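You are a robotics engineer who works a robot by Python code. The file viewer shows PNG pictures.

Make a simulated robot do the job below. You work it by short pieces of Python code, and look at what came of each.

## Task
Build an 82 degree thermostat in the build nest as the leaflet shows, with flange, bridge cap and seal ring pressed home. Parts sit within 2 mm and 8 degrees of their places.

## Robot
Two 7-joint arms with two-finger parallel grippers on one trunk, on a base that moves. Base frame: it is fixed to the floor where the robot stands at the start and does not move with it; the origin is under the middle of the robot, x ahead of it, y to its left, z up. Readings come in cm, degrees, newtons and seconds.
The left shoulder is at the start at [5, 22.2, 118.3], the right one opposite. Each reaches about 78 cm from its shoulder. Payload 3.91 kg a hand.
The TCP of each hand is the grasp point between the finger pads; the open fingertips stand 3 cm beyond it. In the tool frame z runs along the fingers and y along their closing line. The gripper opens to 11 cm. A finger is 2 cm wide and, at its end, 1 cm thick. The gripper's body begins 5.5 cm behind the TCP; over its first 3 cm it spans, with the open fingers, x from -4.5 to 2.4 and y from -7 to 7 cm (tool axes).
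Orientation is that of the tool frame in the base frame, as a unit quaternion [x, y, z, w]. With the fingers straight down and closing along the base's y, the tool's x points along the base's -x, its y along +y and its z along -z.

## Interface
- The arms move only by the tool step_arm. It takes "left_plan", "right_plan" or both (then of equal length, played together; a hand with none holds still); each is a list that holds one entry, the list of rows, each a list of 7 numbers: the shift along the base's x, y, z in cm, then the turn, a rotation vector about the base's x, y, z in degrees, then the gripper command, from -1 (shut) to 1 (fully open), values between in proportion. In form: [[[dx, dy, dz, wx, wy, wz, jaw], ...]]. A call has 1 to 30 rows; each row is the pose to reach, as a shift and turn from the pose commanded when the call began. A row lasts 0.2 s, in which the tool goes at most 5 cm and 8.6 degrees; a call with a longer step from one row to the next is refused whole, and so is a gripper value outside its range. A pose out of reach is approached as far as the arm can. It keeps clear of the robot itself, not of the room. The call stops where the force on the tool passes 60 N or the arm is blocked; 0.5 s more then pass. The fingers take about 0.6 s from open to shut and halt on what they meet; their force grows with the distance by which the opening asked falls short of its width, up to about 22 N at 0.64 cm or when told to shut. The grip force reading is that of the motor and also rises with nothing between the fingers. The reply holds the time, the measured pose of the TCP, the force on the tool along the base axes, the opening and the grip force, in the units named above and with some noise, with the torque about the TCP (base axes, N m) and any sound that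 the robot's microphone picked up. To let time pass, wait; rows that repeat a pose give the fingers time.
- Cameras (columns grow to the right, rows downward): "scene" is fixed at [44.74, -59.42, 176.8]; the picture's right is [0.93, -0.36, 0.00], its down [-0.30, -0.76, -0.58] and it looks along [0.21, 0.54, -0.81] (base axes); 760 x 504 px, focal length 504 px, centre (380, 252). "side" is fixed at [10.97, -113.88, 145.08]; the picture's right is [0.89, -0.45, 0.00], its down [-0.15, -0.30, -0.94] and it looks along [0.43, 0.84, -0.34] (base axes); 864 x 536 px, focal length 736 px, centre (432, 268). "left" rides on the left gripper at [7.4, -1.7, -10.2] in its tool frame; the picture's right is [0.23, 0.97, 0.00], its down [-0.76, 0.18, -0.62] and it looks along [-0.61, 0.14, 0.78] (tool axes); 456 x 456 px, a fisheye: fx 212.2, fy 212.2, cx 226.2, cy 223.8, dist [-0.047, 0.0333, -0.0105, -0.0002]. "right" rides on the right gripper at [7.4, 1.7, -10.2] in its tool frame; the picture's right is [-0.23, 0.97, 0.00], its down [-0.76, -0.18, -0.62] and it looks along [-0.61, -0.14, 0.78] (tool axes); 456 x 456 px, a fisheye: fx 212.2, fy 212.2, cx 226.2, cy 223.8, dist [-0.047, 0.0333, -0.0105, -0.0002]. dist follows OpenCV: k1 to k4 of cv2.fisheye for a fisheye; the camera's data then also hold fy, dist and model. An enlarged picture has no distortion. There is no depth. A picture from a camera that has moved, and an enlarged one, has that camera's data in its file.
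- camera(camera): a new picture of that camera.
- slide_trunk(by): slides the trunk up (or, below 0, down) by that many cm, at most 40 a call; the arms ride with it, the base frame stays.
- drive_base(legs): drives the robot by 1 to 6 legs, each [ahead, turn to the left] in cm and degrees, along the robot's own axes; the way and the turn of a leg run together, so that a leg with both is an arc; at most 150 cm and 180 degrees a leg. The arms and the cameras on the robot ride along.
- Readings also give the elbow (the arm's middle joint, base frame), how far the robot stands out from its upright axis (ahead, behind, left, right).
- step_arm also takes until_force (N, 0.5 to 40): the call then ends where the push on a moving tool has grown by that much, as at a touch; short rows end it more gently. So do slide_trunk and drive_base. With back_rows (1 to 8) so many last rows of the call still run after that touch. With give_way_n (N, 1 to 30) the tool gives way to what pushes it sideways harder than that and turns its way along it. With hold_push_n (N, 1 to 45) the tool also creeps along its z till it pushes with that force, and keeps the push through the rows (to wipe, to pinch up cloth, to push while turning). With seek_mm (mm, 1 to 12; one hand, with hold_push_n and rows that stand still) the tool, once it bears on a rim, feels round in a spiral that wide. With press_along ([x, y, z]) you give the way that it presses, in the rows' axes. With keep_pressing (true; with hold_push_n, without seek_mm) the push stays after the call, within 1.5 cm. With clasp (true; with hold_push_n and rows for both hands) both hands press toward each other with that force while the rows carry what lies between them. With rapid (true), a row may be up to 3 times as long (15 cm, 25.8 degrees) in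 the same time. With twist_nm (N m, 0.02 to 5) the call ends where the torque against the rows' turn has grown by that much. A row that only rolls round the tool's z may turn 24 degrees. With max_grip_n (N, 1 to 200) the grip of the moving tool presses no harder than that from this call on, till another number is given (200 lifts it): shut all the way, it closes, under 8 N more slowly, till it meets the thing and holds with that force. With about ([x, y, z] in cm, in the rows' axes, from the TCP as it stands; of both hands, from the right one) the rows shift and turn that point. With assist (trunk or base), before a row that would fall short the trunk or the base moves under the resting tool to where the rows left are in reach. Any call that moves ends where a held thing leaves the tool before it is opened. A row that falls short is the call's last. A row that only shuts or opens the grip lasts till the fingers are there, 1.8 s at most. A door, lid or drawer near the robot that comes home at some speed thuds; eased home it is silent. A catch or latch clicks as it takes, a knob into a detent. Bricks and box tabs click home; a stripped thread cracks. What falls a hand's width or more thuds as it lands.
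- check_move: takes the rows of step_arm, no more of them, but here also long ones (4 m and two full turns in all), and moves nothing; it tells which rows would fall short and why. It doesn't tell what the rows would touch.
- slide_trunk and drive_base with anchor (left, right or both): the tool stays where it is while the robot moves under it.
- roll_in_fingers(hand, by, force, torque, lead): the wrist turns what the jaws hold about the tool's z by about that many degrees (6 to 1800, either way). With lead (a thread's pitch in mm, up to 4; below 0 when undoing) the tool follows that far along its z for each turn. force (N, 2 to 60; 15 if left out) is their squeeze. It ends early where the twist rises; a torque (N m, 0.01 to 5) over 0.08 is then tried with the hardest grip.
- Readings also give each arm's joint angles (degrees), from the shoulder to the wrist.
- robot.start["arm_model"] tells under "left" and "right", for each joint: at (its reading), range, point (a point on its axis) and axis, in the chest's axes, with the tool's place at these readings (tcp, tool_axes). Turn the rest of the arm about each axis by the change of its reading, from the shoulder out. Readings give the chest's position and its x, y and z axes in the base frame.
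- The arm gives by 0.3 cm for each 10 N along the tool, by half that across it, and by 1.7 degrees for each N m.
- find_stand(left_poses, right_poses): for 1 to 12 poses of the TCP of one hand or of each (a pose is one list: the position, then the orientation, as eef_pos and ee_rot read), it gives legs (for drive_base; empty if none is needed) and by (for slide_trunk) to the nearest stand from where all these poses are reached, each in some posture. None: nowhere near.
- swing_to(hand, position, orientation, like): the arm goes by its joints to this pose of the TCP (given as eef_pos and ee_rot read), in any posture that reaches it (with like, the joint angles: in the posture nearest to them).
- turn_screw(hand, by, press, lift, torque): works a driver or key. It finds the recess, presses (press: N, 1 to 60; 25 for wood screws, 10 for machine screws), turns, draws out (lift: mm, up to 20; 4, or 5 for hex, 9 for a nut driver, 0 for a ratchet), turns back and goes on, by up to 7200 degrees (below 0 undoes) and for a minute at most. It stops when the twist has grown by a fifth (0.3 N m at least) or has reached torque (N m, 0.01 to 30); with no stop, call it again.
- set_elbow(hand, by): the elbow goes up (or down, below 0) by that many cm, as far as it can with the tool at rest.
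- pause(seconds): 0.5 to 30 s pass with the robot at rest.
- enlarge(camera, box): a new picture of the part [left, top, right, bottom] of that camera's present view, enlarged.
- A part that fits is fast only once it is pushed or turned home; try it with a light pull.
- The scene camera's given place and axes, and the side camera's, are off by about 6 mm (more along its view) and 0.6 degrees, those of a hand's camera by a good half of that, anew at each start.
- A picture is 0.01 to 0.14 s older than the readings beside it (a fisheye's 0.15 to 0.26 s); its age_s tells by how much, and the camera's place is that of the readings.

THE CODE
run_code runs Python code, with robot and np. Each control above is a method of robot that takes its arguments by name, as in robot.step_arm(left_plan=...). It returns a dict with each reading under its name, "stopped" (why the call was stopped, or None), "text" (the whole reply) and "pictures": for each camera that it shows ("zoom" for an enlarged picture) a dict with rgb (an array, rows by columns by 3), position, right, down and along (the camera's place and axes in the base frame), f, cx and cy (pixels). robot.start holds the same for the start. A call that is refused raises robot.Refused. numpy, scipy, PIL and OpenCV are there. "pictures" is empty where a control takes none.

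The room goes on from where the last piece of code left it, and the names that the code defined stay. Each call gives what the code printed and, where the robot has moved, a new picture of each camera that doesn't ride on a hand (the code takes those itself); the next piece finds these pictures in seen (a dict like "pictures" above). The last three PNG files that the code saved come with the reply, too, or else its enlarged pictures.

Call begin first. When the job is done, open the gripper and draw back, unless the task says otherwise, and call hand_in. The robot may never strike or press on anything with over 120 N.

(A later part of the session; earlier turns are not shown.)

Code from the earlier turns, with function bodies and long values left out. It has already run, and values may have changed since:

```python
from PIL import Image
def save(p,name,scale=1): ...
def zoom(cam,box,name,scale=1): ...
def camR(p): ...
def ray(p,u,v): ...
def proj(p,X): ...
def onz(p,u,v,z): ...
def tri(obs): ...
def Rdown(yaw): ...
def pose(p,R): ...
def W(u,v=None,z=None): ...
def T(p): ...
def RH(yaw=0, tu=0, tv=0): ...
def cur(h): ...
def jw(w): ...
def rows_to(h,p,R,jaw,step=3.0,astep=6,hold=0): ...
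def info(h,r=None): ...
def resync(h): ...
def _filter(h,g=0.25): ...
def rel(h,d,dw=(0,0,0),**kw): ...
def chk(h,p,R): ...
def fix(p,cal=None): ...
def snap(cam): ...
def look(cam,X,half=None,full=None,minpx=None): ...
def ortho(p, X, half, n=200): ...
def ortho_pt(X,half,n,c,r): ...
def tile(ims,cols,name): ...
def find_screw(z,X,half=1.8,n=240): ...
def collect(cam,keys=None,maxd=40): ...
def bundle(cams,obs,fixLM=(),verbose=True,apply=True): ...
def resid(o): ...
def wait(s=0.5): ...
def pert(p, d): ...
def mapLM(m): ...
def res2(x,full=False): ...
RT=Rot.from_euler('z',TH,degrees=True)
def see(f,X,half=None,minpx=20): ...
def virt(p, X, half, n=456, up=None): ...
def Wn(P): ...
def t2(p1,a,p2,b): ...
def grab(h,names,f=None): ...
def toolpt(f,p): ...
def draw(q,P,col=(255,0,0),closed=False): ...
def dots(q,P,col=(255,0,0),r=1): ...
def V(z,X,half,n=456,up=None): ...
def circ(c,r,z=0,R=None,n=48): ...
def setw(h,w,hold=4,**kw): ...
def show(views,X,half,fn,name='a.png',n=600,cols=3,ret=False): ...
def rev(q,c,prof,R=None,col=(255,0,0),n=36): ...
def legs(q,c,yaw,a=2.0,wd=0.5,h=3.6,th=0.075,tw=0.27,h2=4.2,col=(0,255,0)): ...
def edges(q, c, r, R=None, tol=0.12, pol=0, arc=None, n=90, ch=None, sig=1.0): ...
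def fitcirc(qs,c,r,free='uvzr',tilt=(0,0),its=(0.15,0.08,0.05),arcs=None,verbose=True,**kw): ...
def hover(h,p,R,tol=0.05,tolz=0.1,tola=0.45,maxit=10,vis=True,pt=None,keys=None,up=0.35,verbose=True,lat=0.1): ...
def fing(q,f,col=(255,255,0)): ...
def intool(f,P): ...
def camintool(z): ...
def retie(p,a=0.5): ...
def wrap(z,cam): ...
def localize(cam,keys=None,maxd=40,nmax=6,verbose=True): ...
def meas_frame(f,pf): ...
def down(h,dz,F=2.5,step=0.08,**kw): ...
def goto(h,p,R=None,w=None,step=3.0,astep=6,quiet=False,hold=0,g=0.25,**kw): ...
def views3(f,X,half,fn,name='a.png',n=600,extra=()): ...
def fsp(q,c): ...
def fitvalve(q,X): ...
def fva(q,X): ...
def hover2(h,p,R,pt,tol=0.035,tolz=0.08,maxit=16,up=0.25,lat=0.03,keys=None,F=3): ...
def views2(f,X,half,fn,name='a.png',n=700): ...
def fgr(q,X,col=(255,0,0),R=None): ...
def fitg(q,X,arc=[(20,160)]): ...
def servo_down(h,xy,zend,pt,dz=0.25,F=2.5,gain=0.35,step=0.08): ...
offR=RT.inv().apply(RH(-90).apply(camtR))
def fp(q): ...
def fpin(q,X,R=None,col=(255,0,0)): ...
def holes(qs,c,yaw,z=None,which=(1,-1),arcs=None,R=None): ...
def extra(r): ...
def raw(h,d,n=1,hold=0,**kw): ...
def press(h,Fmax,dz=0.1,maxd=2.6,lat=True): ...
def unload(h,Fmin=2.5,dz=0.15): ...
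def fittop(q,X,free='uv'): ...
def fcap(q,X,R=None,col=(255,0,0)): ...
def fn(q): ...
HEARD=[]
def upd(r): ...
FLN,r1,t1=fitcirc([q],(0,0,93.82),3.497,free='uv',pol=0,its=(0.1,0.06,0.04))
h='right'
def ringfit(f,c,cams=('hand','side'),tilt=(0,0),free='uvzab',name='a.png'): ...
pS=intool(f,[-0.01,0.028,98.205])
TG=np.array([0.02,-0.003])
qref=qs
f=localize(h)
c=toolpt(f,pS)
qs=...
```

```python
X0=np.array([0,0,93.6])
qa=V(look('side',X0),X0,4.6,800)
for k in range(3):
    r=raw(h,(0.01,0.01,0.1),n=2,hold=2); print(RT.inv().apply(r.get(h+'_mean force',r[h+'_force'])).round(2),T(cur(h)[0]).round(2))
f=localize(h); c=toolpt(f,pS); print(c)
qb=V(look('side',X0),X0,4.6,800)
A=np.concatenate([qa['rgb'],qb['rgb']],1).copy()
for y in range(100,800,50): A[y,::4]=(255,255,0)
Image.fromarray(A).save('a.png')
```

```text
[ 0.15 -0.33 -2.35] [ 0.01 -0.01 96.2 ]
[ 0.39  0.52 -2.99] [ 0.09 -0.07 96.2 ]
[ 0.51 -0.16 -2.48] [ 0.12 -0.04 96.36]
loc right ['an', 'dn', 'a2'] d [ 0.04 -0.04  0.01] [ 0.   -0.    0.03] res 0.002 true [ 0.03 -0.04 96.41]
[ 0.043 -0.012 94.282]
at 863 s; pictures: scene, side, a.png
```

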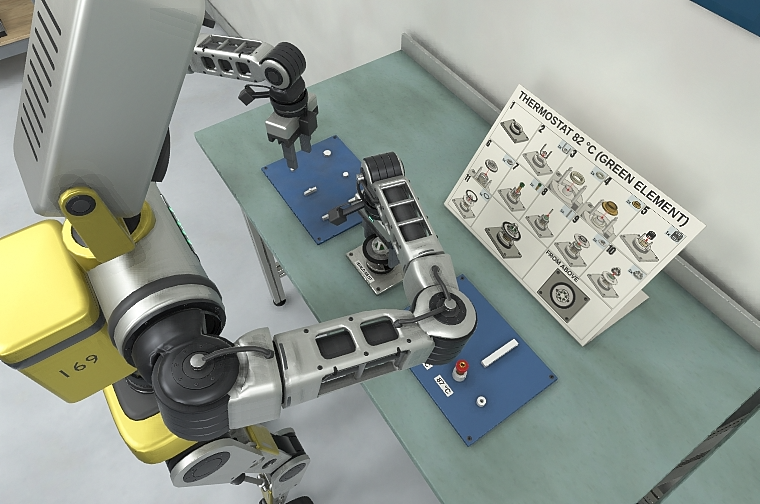

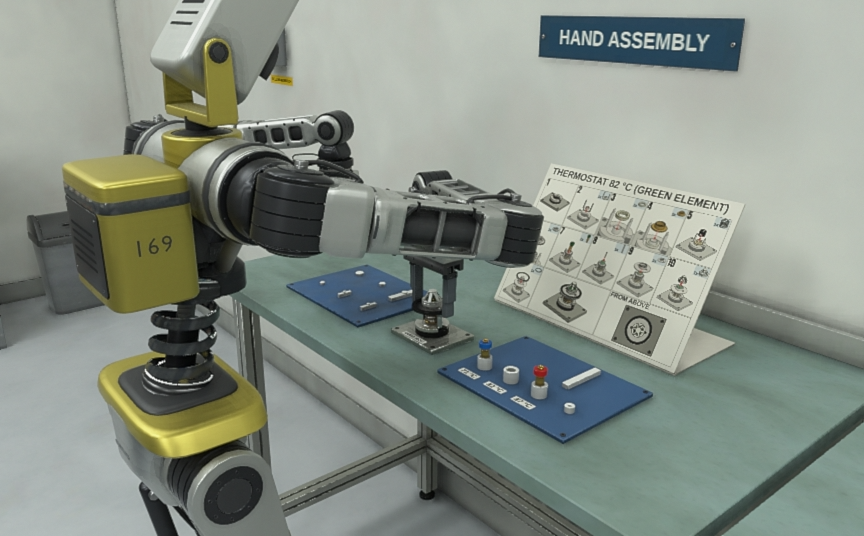

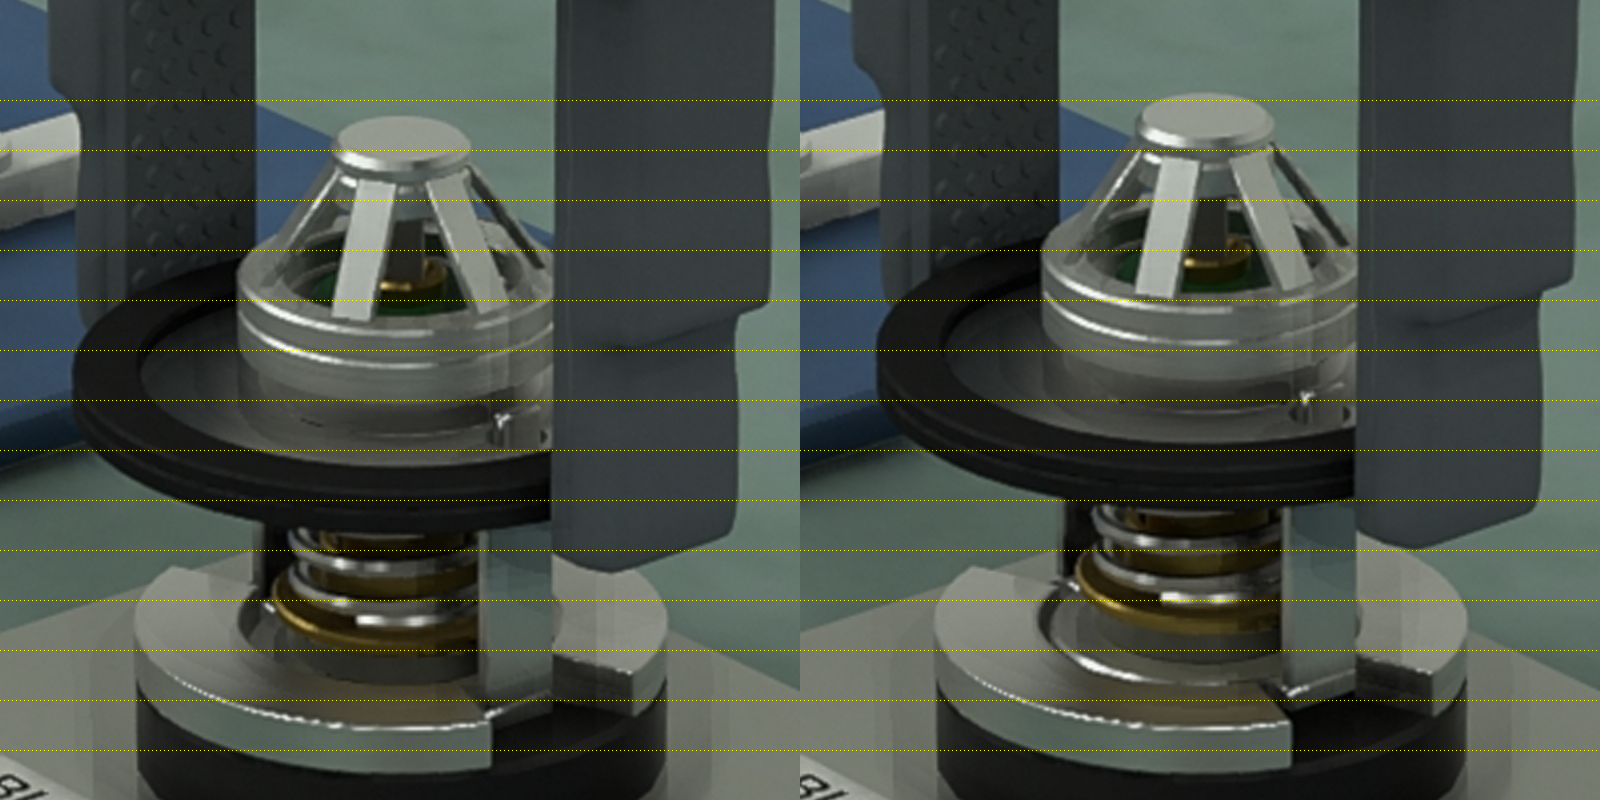

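```python
f,st=servo_down(h,[0.01,0.0],94.0,pS,dz=0.1,F=4,step=0.06)
press(h,5,dz=0.08,maxd=0.6)
f=localize(h); c=toolpt(f,pS); print(c)
qc=V(look('side',X0),X0,4.6,800)
A=np.concatenate([qa['rgb'],qc['rgb']],1).copy()
for y in range(100,800,50): A[y,::4]=(255,255,0)
Image.fromarray(A).save('a.png')
```

```text
[ 0.047 -0.019 94.185] F [-0.2 -0.1 -2.1] n 3  []
    [-0.039  0.043 94.102] F [ 0.5  0.1 -2.4] n 3  []
    [ 0.045  0.011 94.033] F [-0.2 -0.5 -0.6] n 3  []
  cmd -0.08 tcp [ 0.1   0.11 96.19] F [-0.1 -0.7  2.1] M [0. 0. 0.] w 7.45 
  cmd -0.16 tcp [ 0.1   0.11 96.19] F [-0.1 -0.8  4.9] M [-0.02  0.03  0.01] w 7.45 
  cmd -0.24 tcp [ 0.1   0.11 96.19] F [-0.3 -0.9  3.8] M [-0.05  0.03  0.01] w 7.45 
  cmd -0.32 tcp [ 0.1   0.11 96.19] F [-0.3 -1.1  6.2] M [-0.05  0.02 -0.02] w 7.45 
loc right ['an', 'dn', 'a2'] d [ 0.03 -0.04  0.  ] [ 0.   -0.   -0.01] res 0.003 true [ 0.03 -0.01 96.16]
[ 0.045  0.015 94.029]
at 871 s; pictures: scene, side, a.png
```

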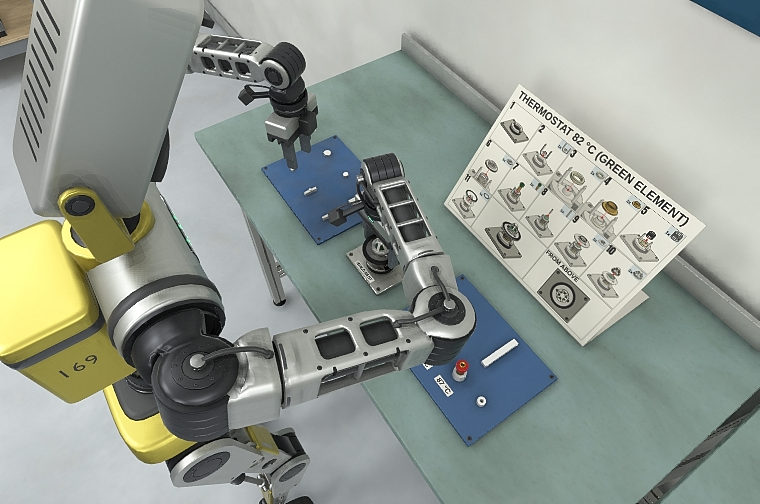

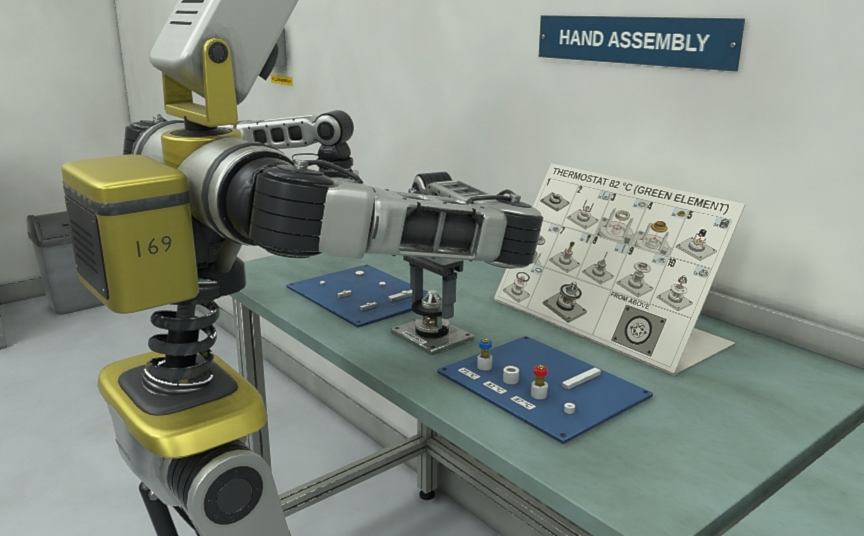

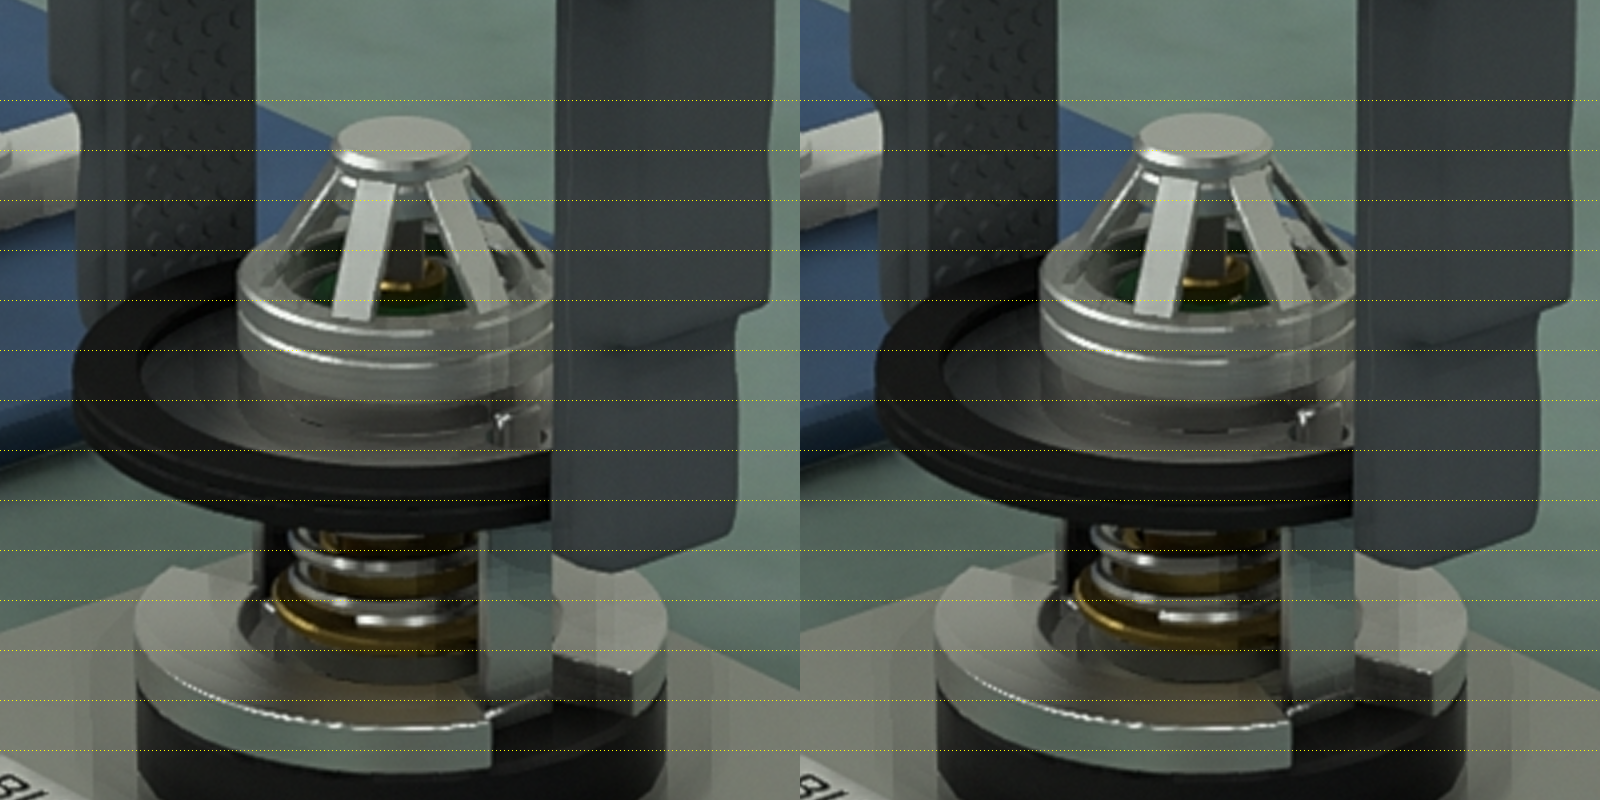

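```python
r=raw(h,(0,0,0.16),n=2,hold=2); info(h)
setw(h,7.7); setw(h,8.6); setw(h,9.6)
rel(h,(0,0,2.0),step=0.4,until_force=3); rel(h,(0,0,4.5),step=1.2)
print(offR)
goto(h,[0.03-offR[0],0-offR[1],103.5],RH(-90),step=1.5)
f=localize(h)
X=np.array([0.03,0,94.0])
qs=[V(see(f,X,5.2),X,4.8,800),V(look('side',X),X,4.8,800),V(look('scene',X),X,4.8,800)]
o=fitcirc(qs,[0.03,0,94.05],3.745,free='uvzab',pol=1,ch=[0,0.5,1],arcs=[[(0,360)],[(15,165)],[(15,165)]])
i=fitcirc(qs,[0.03,0,94.03],3.0,free='uvzab',pol=-1,ch=[0,0.5,1],arcs=[[(0,360)],[(190,350)],[(190,350)]])
tile([q['rgb'] for q in qs[:2]],2,'a.png'); tile([q['vis'] for q in (qs[0],qs[2])],2,'b.png')
```

```text
r T [ 0.1   0.11 96.19] yaw 0.1 lean -0.02 -0.23 F [-0.6 -0.9  3.6] w 7.45 g 21.1 t 872.3  
r T [ 0.1   0.11 96.19] yaw 0.1 lean -0.02 -0.23 F [-0.1 -0.2  0.3] w 7.66 g 0.1 t 873.7  
r T [ 0.1   0.11 96.2 ] yaw 0.1 lean -0.02 -0.23 F [-0.1  0.2 -0.2] w 8.54 g 0.0 t 874.9  
r T [ 0.1   0.11 96.19] yaw 0.1 lean -0.02 -0.23 F [0.1 0.1 0.2] w 9.57 g 0.0 t 876.1  
r T [-0.08 -0.1  98.04] yaw 0.1 lean -0.02 -0.23 F [ 0.1 -0.7  0.3] w 9.57 g 0.0 t 877.6  
r T [  0.05  -0.11 102.59] yaw 0.1 lean -0.02 -0.23 F [ 0.4 -0.1 -0.5] w 9.57 g 0.0 t 878.7  
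[1.806 7.06  9.582]
r T [ -1.75  -7.14 103.45] yaw -90.2 lean -0.09 -0.07 F [ 0.2  0.1 -0.2] w 9.57 g 0.1 t 882.1  
loc right ['dn', 'cn', 'an', 'a2', 'b2'] d [-0.03  0.02  0.03] [-0.01 -0.01 -0.09] res 0.008 true [ -1.89  -7.15 103.45]
circle [ 0.009  0.01  94.083] r 3.745 tilt -0.2 -0.3 n 28 med 0.005
circle [ 0.031 -0.014 94.028] r 3.000 tilt -0.7 0.6 n 60 med 0.002
at 883 s; pictures: scene, side, a.png, b.png
```

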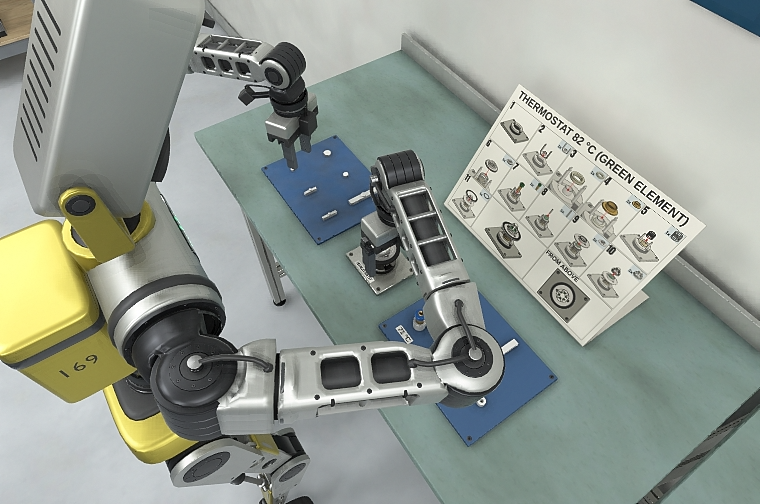

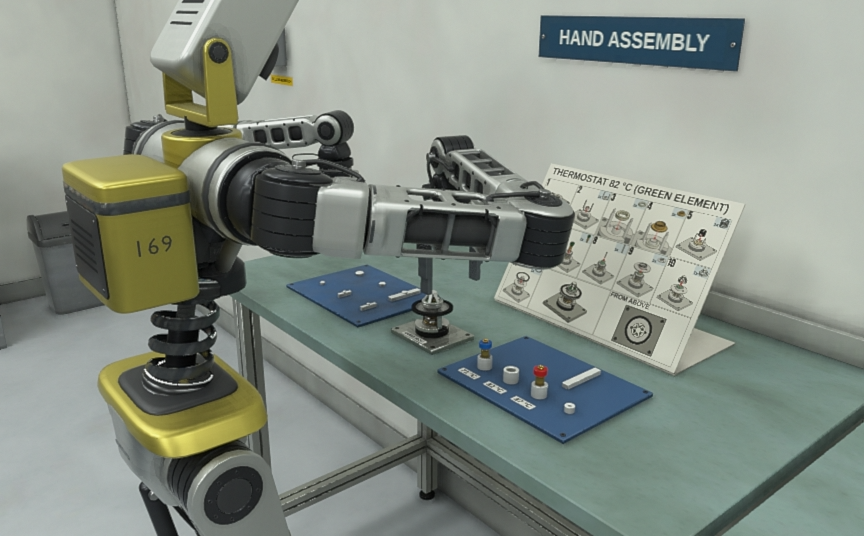

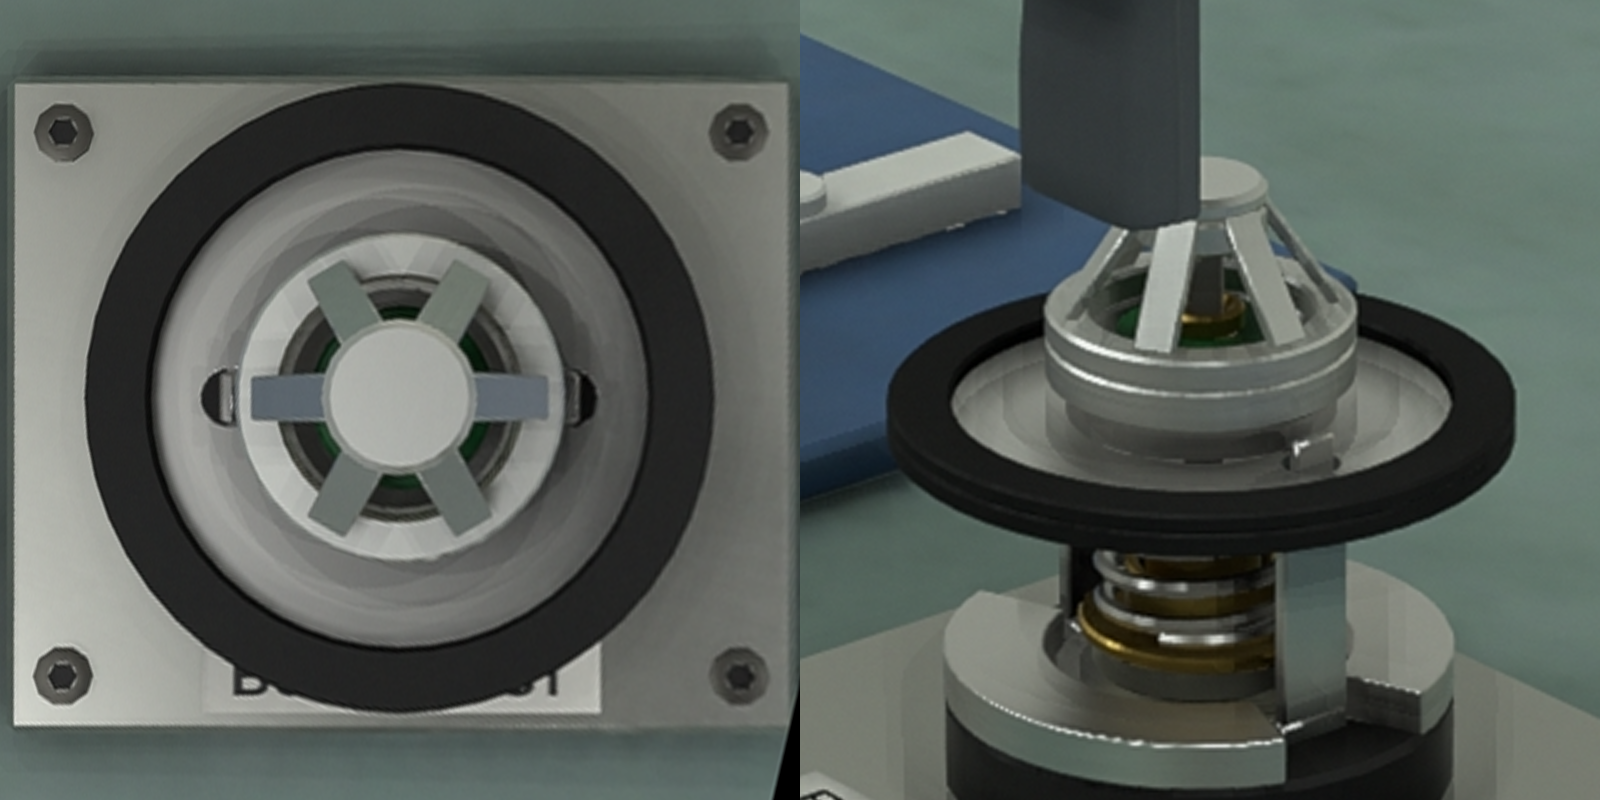

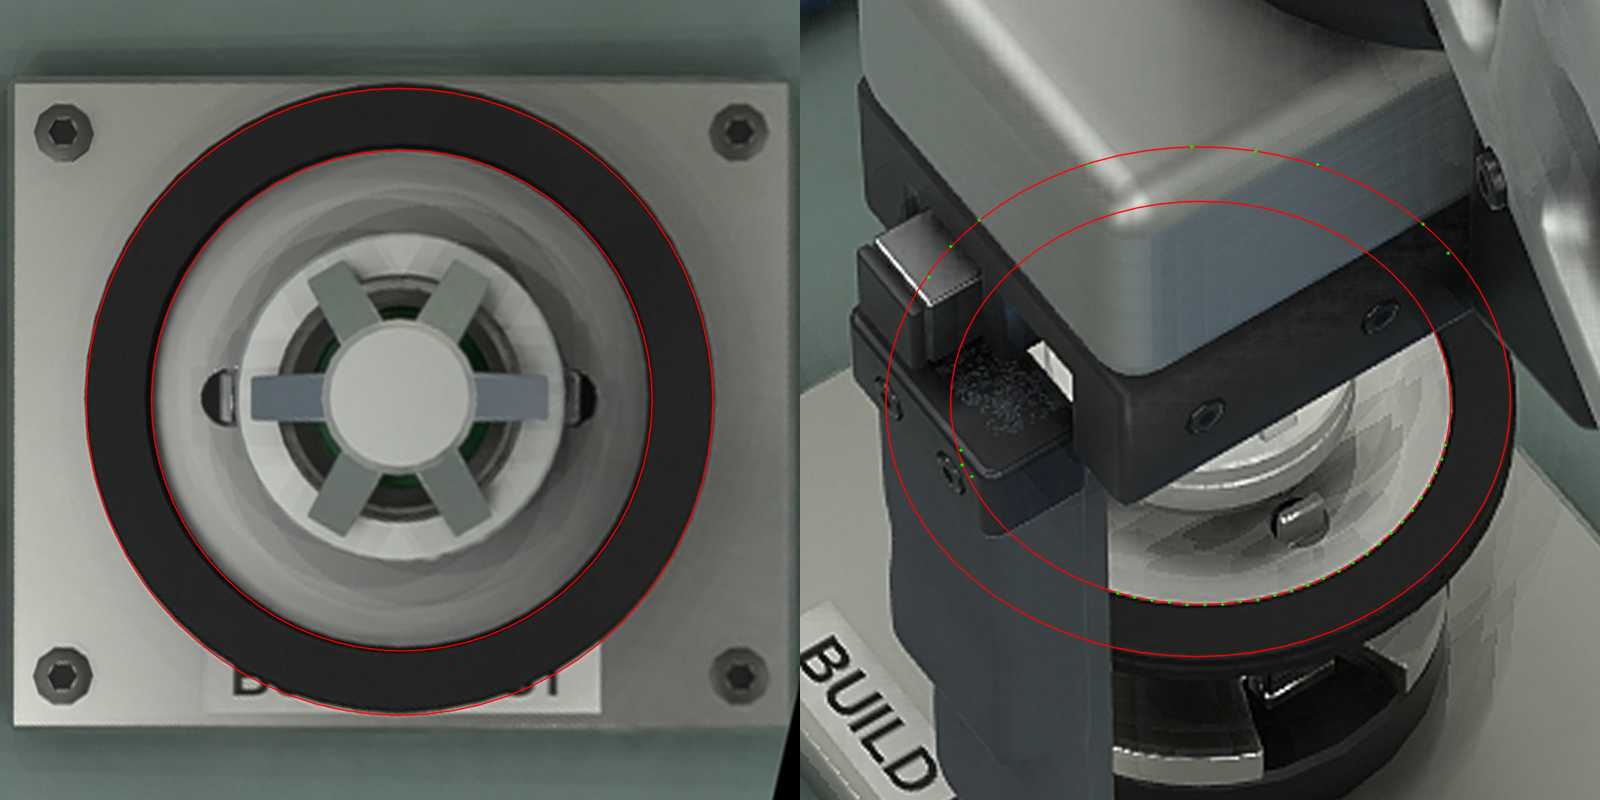

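```python
goto('right',[-2,-9,112],RH(-60),step=2.5,w=11)
print(chk('right',[-12,-30,114],RH(0)))
goto('right',[-12,-30,114],RH(0),step=3)
setw('left',11)
goto('left',[-8,26,113],None,step=2.5)
wait(2)
X=np.array([0.03,0,93.4])
qs=[V(look('side',X),X,4.8,800),V(look('scene',X),X,4.8,800)]
o=fitcirc(qs,[0.03,0,94.05],3.745,free='uvzab',pol=1,ch=[0,0.5,1],arcs=[[(15,165)],[(15,165)]])
i=fitcirc(qs,[0.03,0,94.03],3.0,free='uvzab',pol=-1,ch=[0,0.5,1],arcs=[[(190,350)],[(190,350)]])
tile([q['rgb'] for q in qs],2,'a.png')
z=zoom('scene',[230,110,730,442],'b.png')
print(HEARD)
```

```text
r T [ -2.16  -8.99 111.99] yaw -60.0 lean 0.14 0.18 F [0.5 0.5 0.1] w 10.93 g 0.1 t 884.5  
every row is in reach
r T [-11.92 -30.07 113.93] yaw -0.2 lean 0.13 0.10 F [ 0.2 -0.3 -0.5] w 10.93 g 0.1 t 887.0  
l T [ -3.99  24.22 104.07] yaw -59.9 lean -0.12 0.23 F [-0.1 -0.1 -0. ] w 11.01 g 0.1 t 888.3  
l T [ -7.92  26.21 113.26] yaw -59.7 lean -0.21 0.30 F [ 0.2 -0.1 -0.2] w 11.01 g 0.1 t 889.7  
circle [ 0.071  0.013 94.111] r 3.745 tilt -0.6 0.6 n 54 med 0.003
circle [ 0.039 -0.015 94.035] r 3.000 tilt -0.6 0.5 n 71 med 0.002
[(849.8, 'heard: snap')]
at 892 s; pictures: scene, side, a.png, b.png
```

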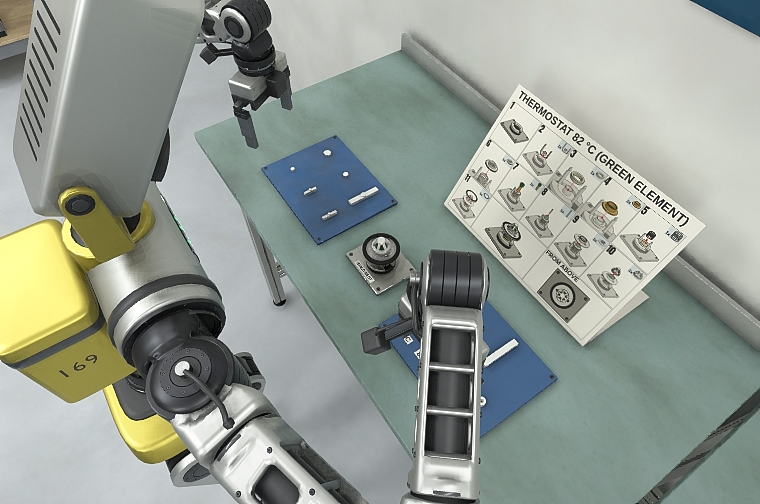

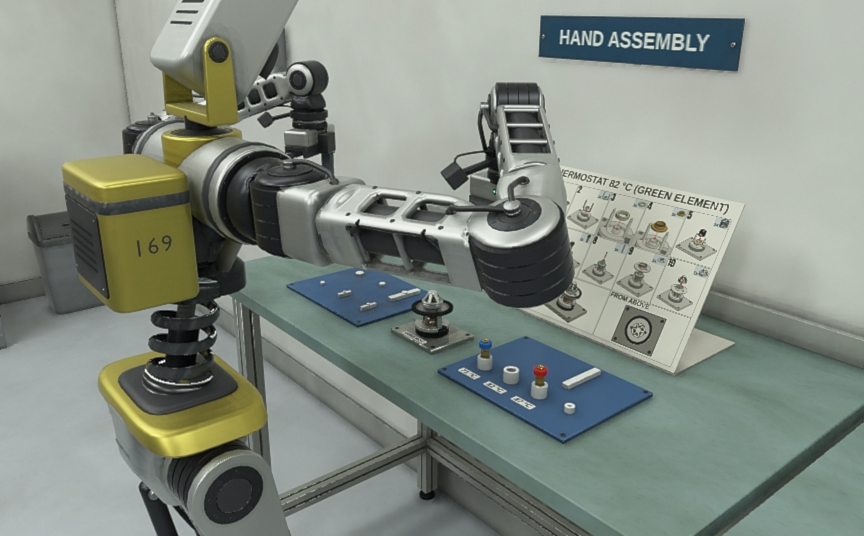

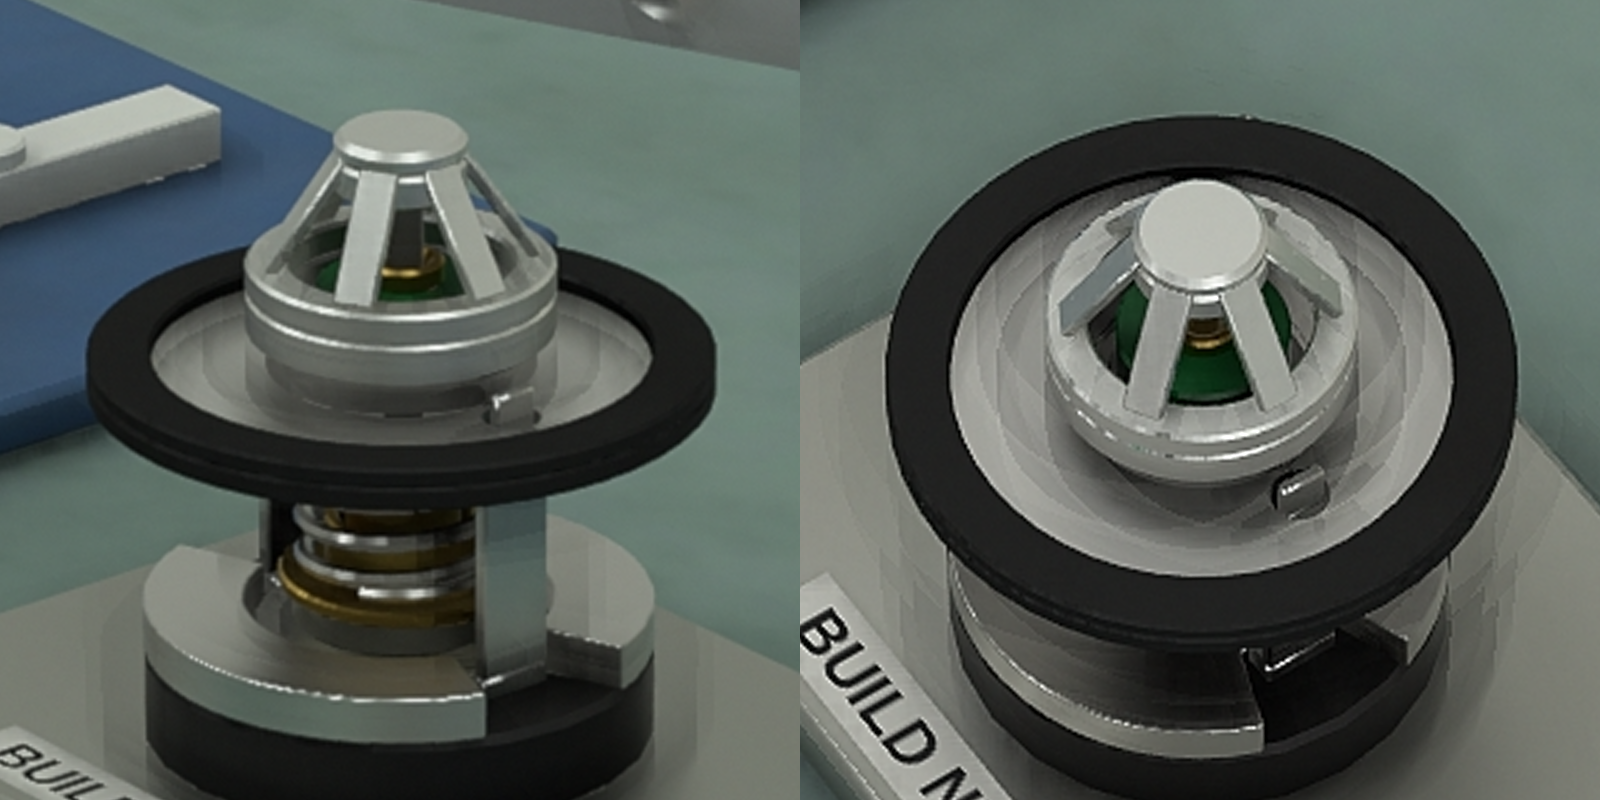

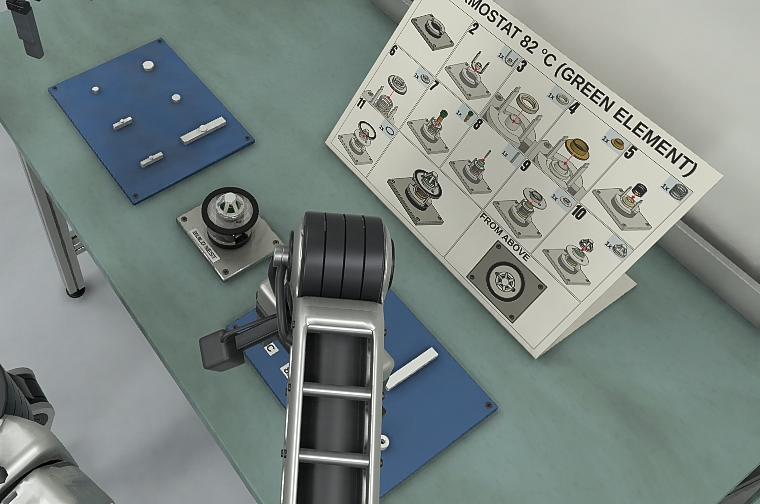

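Request:
hand_in()

```text
Handed in.
```

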